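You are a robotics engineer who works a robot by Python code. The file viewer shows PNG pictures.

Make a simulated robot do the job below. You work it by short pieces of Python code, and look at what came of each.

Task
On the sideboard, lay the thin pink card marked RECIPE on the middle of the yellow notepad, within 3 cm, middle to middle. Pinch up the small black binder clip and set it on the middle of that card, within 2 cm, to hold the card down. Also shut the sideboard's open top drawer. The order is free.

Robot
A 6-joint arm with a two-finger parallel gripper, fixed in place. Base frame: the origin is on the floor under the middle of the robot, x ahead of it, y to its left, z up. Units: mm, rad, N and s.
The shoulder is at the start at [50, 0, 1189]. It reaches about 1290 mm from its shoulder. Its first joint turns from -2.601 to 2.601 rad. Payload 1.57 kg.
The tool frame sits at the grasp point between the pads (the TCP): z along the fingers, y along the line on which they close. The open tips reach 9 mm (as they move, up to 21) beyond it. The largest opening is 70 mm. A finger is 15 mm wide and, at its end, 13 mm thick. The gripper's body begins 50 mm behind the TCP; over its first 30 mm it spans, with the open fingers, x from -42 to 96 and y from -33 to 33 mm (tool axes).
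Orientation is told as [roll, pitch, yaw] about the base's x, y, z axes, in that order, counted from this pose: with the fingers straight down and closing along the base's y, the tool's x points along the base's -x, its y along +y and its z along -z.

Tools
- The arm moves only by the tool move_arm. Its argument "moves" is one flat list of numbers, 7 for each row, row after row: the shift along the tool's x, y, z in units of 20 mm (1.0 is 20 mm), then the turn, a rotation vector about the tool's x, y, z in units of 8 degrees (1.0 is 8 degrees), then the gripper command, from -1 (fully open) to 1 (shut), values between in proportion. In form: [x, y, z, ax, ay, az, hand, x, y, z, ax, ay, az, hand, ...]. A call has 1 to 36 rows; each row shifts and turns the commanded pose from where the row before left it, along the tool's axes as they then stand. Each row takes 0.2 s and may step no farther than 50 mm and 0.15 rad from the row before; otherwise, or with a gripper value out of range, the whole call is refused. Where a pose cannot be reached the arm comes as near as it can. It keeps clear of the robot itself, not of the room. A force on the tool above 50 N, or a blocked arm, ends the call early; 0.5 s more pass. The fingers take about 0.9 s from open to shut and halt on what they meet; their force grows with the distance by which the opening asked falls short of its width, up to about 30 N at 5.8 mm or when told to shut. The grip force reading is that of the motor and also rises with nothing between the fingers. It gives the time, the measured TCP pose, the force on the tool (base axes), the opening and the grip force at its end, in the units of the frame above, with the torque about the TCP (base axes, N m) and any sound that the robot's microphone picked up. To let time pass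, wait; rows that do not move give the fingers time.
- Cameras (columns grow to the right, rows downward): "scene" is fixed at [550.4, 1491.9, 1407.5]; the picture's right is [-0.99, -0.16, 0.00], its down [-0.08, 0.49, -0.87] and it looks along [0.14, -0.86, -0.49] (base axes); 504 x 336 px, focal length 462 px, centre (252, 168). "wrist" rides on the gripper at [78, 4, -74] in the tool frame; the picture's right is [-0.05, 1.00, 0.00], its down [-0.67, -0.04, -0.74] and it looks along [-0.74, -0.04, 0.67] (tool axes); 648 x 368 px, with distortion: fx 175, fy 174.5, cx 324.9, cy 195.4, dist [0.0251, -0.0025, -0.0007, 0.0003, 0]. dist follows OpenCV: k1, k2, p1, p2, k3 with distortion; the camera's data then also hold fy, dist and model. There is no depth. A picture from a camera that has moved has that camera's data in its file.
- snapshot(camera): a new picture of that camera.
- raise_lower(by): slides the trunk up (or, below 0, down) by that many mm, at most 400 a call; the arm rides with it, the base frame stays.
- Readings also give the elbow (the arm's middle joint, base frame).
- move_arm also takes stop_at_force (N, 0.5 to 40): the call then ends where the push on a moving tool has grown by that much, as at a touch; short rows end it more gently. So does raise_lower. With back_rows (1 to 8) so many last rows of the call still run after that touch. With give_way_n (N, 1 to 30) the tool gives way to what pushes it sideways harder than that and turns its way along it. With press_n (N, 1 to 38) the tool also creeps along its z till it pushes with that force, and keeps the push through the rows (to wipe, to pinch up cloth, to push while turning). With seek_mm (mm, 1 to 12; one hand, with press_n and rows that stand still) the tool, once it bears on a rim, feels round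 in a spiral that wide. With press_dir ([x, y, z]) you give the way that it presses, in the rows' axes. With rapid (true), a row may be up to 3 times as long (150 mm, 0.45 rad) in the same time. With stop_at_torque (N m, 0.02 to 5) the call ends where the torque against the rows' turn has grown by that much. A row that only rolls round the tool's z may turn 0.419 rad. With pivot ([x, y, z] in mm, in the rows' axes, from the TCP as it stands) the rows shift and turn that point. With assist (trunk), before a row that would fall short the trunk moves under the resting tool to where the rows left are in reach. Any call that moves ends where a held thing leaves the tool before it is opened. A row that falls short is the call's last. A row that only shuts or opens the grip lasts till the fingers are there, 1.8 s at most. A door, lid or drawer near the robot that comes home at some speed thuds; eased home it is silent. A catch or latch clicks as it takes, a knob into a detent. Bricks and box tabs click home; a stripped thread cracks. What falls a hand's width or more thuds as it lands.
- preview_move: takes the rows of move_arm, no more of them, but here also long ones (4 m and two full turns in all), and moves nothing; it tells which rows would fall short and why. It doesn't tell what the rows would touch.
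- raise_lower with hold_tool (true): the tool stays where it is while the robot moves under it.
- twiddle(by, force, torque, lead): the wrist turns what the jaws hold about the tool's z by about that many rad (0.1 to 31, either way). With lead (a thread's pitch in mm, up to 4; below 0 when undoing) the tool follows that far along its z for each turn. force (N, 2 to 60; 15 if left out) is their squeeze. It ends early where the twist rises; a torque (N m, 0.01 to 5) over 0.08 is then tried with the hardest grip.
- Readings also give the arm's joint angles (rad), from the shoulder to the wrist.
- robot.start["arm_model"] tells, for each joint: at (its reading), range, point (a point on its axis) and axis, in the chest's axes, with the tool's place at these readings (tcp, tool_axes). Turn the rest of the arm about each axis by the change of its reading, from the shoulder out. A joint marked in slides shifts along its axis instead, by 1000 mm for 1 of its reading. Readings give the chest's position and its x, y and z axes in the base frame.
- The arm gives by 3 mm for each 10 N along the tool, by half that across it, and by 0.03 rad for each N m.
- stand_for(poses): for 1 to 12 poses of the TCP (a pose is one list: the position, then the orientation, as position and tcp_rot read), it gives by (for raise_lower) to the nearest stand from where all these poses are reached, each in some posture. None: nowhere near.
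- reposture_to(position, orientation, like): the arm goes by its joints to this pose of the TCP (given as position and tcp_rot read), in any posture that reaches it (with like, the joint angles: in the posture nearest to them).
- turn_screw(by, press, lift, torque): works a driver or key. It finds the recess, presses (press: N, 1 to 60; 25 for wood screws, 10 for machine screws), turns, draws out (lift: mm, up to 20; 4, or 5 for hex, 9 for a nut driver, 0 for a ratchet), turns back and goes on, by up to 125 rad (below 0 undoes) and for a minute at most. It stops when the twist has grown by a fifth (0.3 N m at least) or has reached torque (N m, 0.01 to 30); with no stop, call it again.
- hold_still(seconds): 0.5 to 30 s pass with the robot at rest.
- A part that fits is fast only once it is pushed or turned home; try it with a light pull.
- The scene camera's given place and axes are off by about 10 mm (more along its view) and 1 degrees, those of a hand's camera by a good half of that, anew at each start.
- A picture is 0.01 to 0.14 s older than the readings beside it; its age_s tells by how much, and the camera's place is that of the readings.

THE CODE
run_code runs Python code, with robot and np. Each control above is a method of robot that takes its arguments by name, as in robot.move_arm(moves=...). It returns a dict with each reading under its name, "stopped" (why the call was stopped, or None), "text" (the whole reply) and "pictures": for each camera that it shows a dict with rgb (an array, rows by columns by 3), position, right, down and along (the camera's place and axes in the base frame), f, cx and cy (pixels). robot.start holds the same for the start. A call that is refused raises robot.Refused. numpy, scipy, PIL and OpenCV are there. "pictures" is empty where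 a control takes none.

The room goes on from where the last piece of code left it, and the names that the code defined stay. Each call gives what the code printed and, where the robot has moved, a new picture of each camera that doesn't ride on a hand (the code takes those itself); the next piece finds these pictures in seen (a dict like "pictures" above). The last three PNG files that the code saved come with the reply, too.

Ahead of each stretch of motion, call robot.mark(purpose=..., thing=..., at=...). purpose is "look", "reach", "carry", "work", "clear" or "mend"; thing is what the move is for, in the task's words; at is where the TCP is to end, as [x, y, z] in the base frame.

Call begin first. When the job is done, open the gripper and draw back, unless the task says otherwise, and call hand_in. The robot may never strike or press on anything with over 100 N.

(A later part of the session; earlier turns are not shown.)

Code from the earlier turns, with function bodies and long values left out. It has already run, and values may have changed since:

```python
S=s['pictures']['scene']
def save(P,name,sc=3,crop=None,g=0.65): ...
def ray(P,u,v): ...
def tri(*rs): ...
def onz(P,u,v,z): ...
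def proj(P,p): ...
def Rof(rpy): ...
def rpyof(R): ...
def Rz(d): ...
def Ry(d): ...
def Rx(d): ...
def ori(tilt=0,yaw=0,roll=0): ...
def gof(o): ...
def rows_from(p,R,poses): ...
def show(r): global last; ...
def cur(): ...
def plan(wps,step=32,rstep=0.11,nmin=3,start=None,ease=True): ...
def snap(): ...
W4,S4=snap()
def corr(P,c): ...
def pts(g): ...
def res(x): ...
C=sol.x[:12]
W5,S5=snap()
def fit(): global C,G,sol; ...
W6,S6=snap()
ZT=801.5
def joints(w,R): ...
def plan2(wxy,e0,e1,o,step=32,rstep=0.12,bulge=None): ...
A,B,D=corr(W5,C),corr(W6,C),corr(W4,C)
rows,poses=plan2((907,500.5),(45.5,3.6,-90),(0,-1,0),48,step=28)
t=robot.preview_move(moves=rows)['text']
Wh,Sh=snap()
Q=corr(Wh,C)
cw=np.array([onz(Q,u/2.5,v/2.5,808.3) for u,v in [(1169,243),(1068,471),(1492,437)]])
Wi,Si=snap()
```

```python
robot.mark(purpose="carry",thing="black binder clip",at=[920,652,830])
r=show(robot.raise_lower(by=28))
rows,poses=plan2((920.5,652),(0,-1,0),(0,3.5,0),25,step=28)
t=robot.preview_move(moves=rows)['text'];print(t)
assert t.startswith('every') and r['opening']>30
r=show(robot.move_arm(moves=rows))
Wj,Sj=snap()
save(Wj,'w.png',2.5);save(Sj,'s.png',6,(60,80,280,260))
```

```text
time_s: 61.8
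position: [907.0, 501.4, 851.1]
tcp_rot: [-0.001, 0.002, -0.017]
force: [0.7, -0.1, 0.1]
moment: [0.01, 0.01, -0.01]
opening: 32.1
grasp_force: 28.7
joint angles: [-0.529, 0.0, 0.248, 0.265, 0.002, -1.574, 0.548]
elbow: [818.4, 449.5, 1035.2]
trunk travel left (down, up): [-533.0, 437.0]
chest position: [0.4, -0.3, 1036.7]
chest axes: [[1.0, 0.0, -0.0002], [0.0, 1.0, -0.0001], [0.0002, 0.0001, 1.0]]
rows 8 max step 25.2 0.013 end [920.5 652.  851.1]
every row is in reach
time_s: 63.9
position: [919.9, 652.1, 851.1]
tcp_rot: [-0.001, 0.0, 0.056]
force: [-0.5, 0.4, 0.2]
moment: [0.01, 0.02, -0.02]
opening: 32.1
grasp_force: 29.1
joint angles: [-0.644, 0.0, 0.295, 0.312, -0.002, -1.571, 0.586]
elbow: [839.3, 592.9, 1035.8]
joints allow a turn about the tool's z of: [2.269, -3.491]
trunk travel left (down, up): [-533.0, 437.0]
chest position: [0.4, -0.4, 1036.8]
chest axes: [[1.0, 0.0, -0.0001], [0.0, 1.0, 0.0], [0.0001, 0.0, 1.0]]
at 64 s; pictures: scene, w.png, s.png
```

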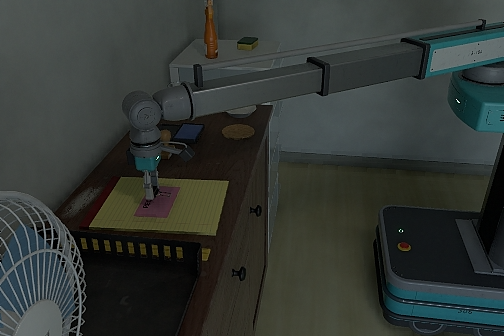

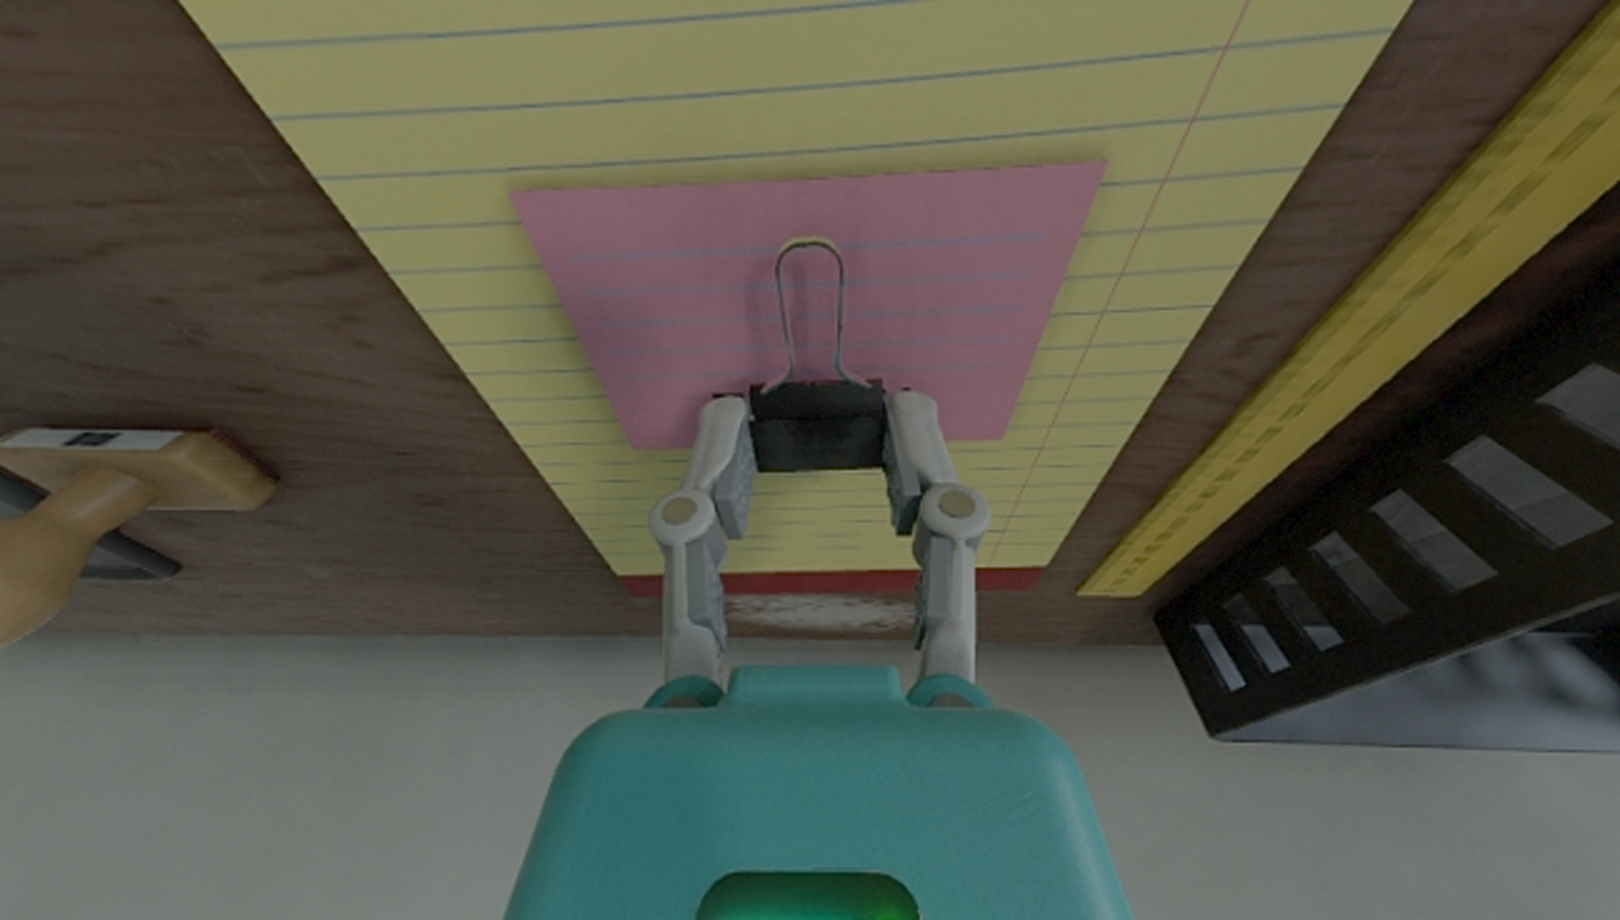

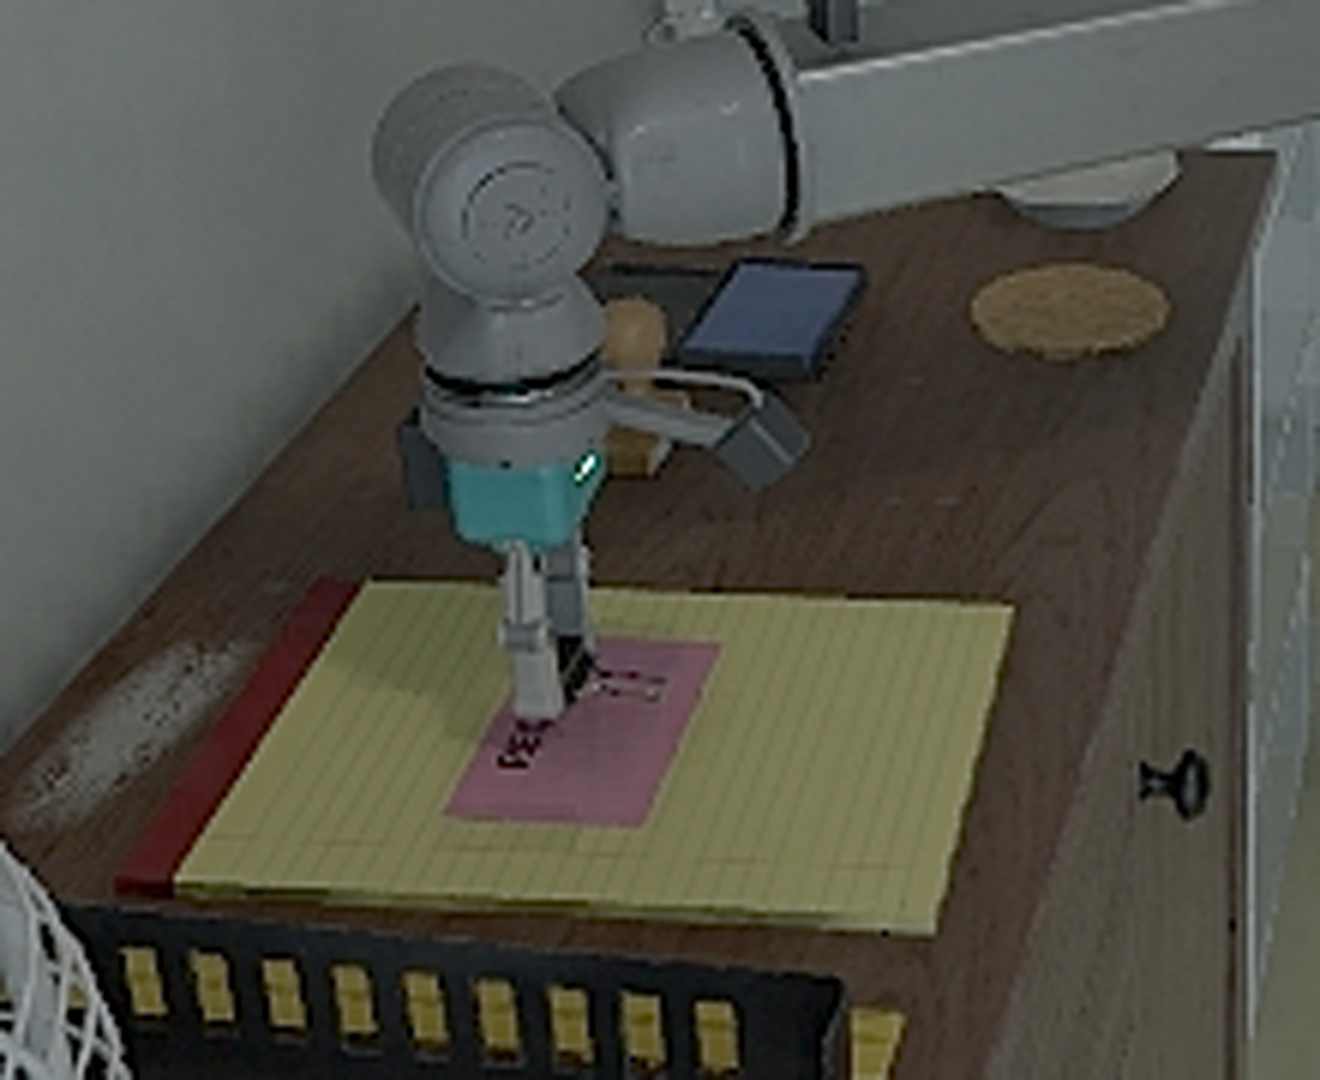

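```python
Q=corr(Wj,C);cw=np.array([onz(Q,u/2.5,v/2.5,808.3) for u,v in [(509,193),(1107,160),(1002,438),(633,449)]]);print(cw,cw.mean(0))
assert np.linalg.norm(cw.mean(0)[:2]-(913,651.5))<6
r=show(robot.raise_lower(by=-22,stop_at_force=2.5))
Wk,Sk=snap()
save(Wk,'w.png',2.5)
```

```text
[[878.2 583.2 808.3]
 [870.7 712.6 808.3]
 [947.9 716.7 808.3]
 [955.5 587.5 808.3]] [913.075 650.    808.3  ]
time_s: 65.8
position: [919.2, 651.7, 834.4]
tcp_rot: [-0.001, 0.001, 0.056]
force: [-0.3, -0.4, 3.9]
moment: [-0.01, 0.0, 0.01]
opening: 32.1
grasp_force: 29.0
joint angles: [-0.644, 0.0, 0.295, 0.312, 0.0, -1.571, 0.586]
elbow: [838.2, 593.6, 1017.2]
trunk travel left (down, up): [-515.0, 455.0]
chest position: [0.7, -0.8, 1020.4]
chest axes: [[1.0, 0.0, 0.0001], [0.0, 1.0, 0.0001], [-0.0001, -0.0001, 1.0]]
stopped: the force on the tool changed by as much as was asked; the commanded pose is now the measured one
at 66 s; pictures: scene, w.png
```

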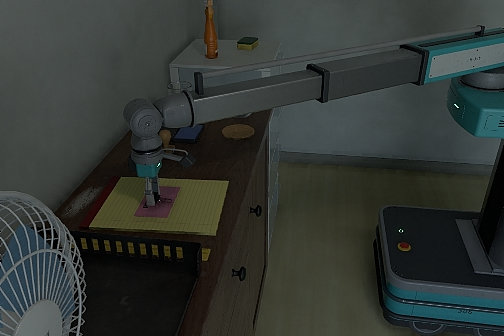

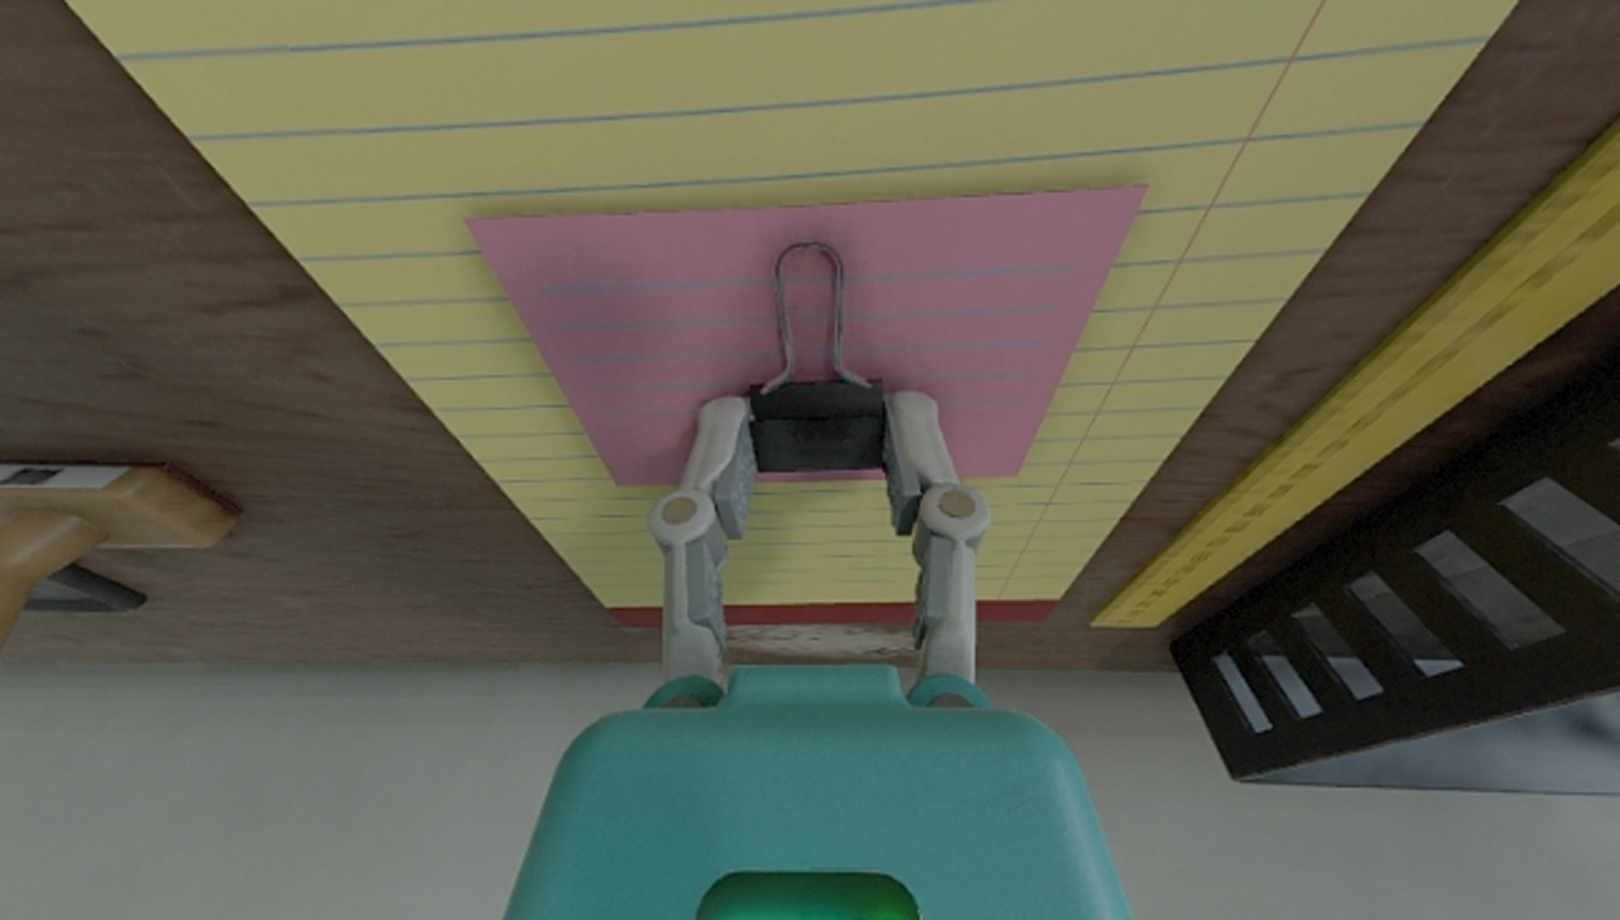

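```python
robot.mark(purpose="clear",thing="black binder clip",at=[920,652,964])
r=show(robot.move_arm(moves=[0,0,0,0,0,0,-1]))
r=show(robot.raise_lower(by=130))
Wl,Sl=snap()
save(Wl,'w.png',2.5);save(Wl,'w2.png',8,(250,40,400,140));save(Sl,'s.png',3)
```

```text
time_s: 66.8
position: [919.5, 651.9, 834.0]
tcp_rot: [-0.001, 0.001, 0.056]
force: [0.7, -0.3, -0.4]
mean force: [-0.08, -0.1, 0.59]
moment: [0.0, -0.01, -0.02]
opening: 70.1
grasp_force: 0.0
joint angles: [-0.644, 0.0, 0.295, 0.312, 0.0, -1.571, 0.586]
elbow: [838.2, 593.6, 1017.2]
joints allow a turn about the tool's z of: [2.269, -3.491]
trunk travel left (down, up): [-515.0, 455.0]
chest position: [1.0, -0.6, 1020.4]
chest axes: [[1.0, 0.0, -0.0002], [0.0, 1.0, -0.0001], [0.0002, 0.0001, 1.0]]
time_s: 68.8
position: [920.4, 653.2, 964.1]
tcp_rot: [-0.001, 0.001, 0.056]
force: [0.0, -0.3, -0.4]
moment: [-0.04, 0.0, -0.01]
opening: 70.1
grasp_force: 0.2
joint angles: [-0.644, 0.0, 0.295, 0.312, 0.0, -1.571, 0.586]
elbow: [842.0, 592.3, 1147.9]
trunk travel left (down, up): [-645.0, 325.0]
chest position: [-0.2, -0.5, 1149.8]
chest axes: [[1.0, 0.0, -0.0003], [0.0, 1.0, -0.0001], [0.0003, 0.0001, 1.0]]
at 69 s; pictures: scene, w.png, w2.png, s.png
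```

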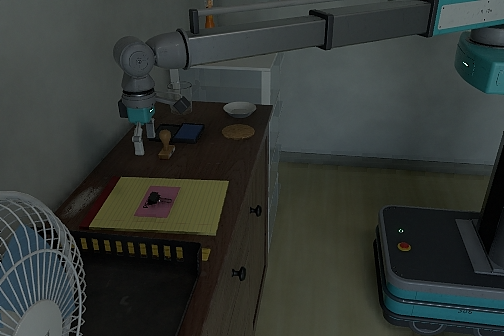

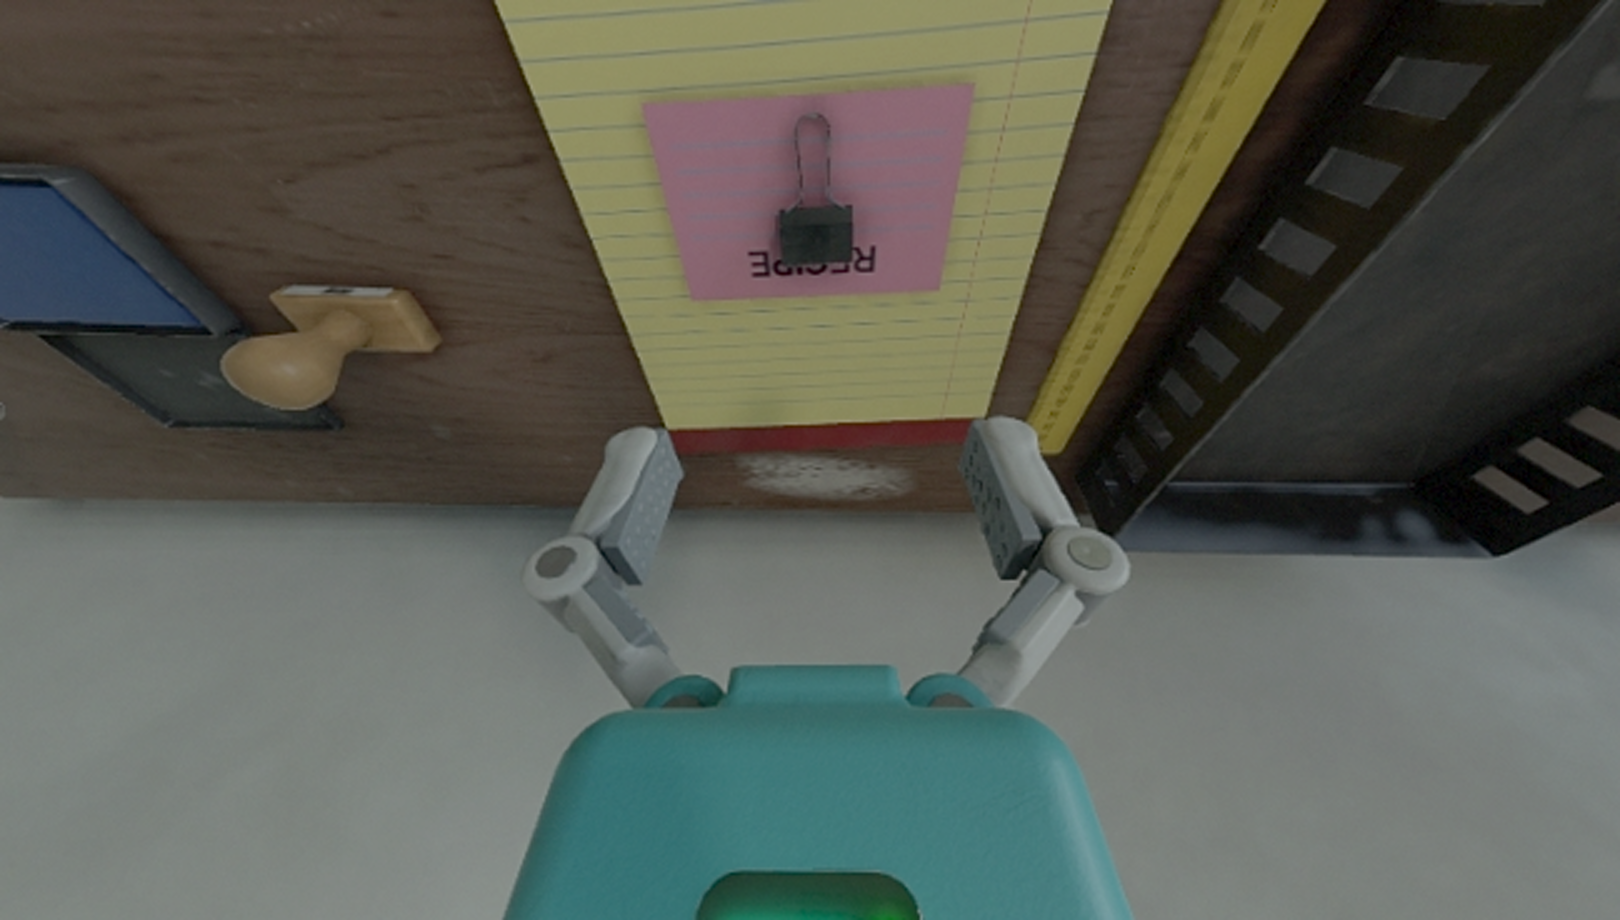

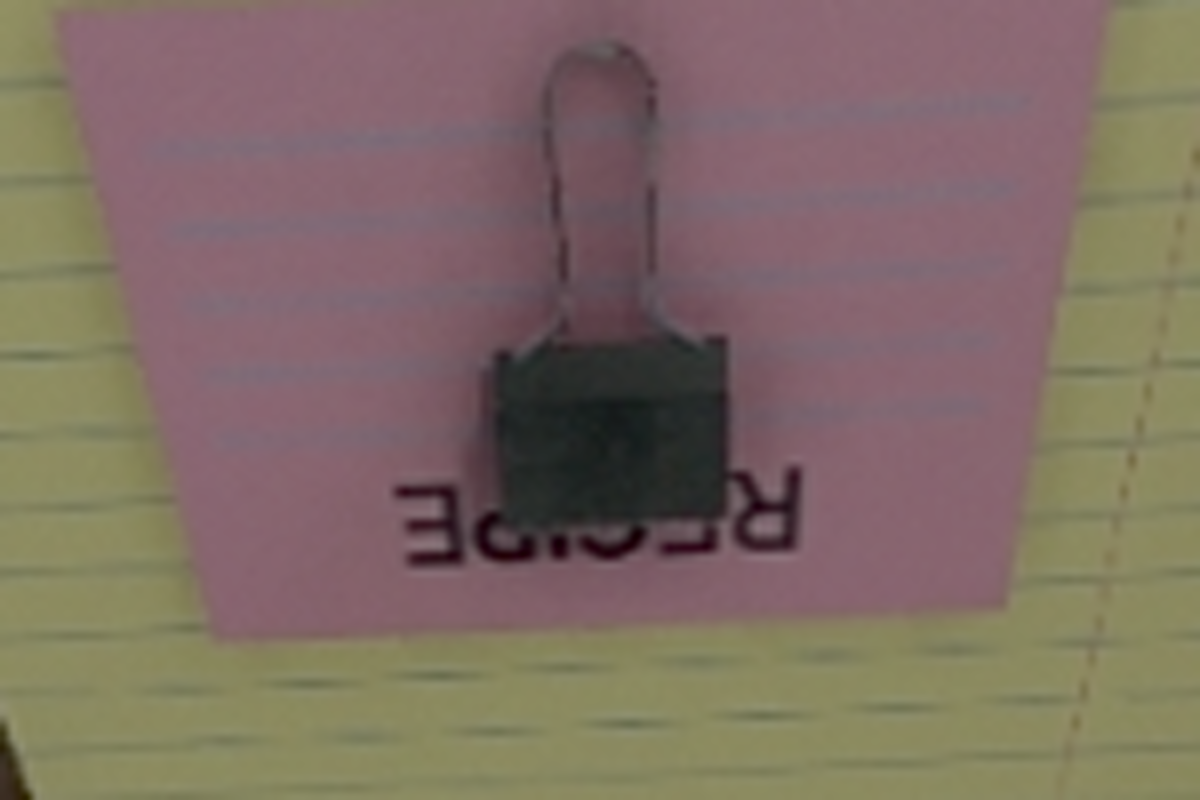

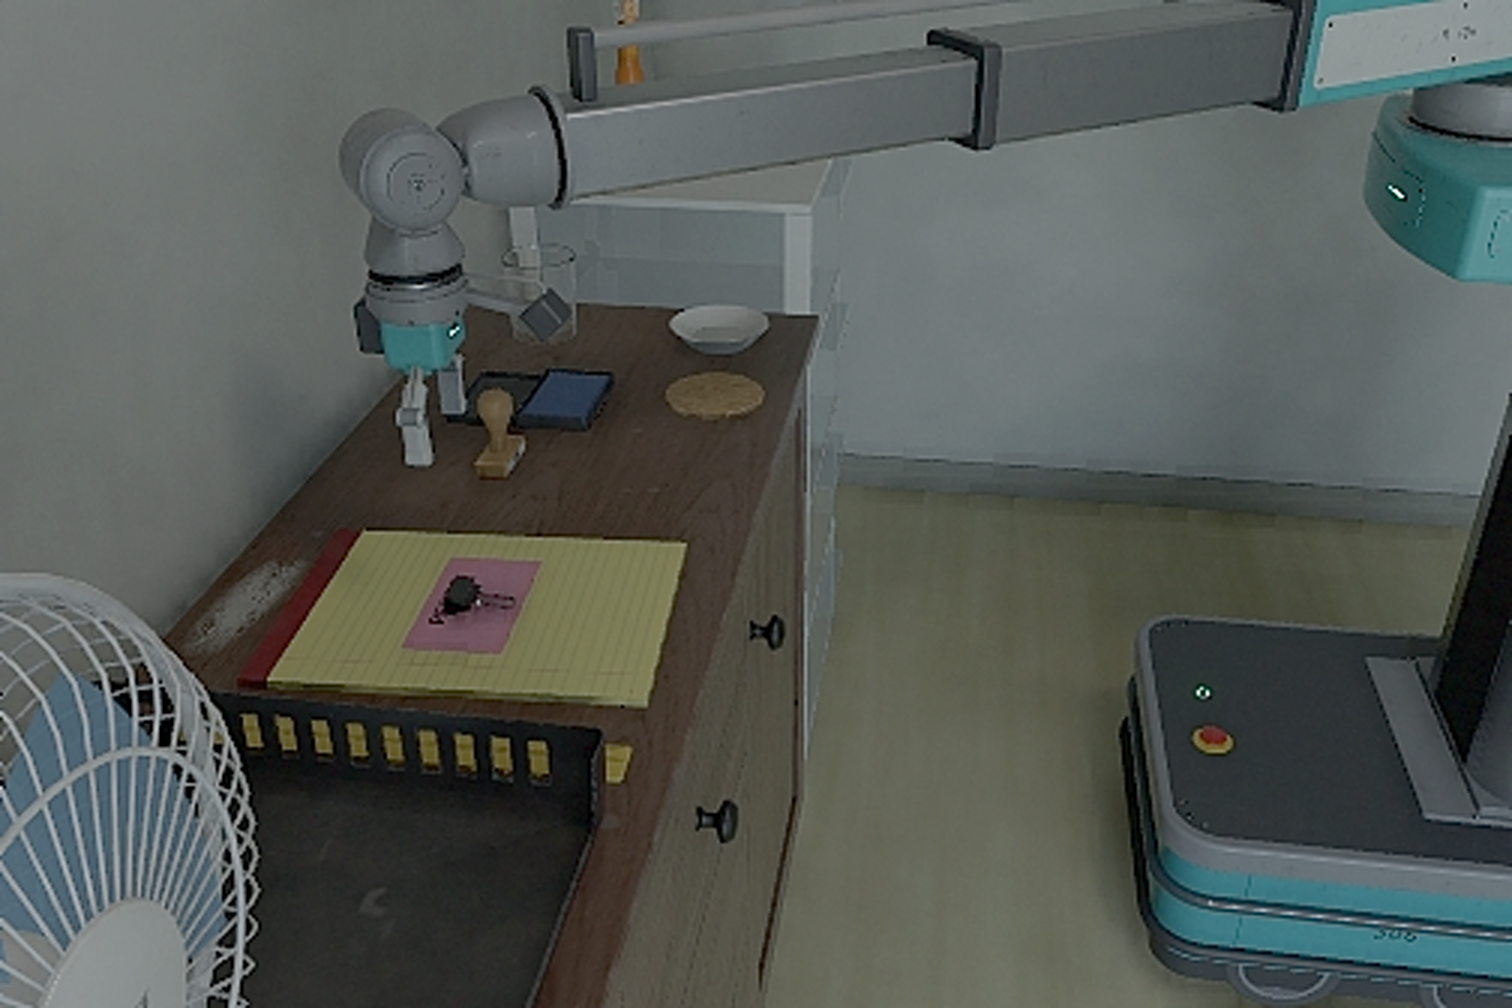

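```python
Q=corr(Wl,C);cw=np.array([onz(Q,u/2.5,v/2.5,809.5) for u,v in [(642,104),(975,83),(939,290),(692,301)]]);print('card',cw.mean(0),'pad',G['px'],G['py'])
a=onz(Q,250+610/8,40+343/8,815);b=onz(Q,250+615/8,40+522/8,826);c=onz(Q,250+598/8,40+42/8,813);print(a,b,c,'body',(a+b)/2-cw.mean(0),'whole',(c+b)/2-cw.mean(0))
```

```text
card [910.775 648.725 809.5  ] pad 909.5200611655155 650.1924563654783
[907.9 651.1 815. ] [926.7 652.2 826. ] [877.2 649.1 813. ] body [ 6.525  2.925 11.   ] whole [-8.825  1.925 10.   ]
at 69 s; pictures: none, as the robot has not moved
```

Request:
hand_in()

```text
Handed in.
```

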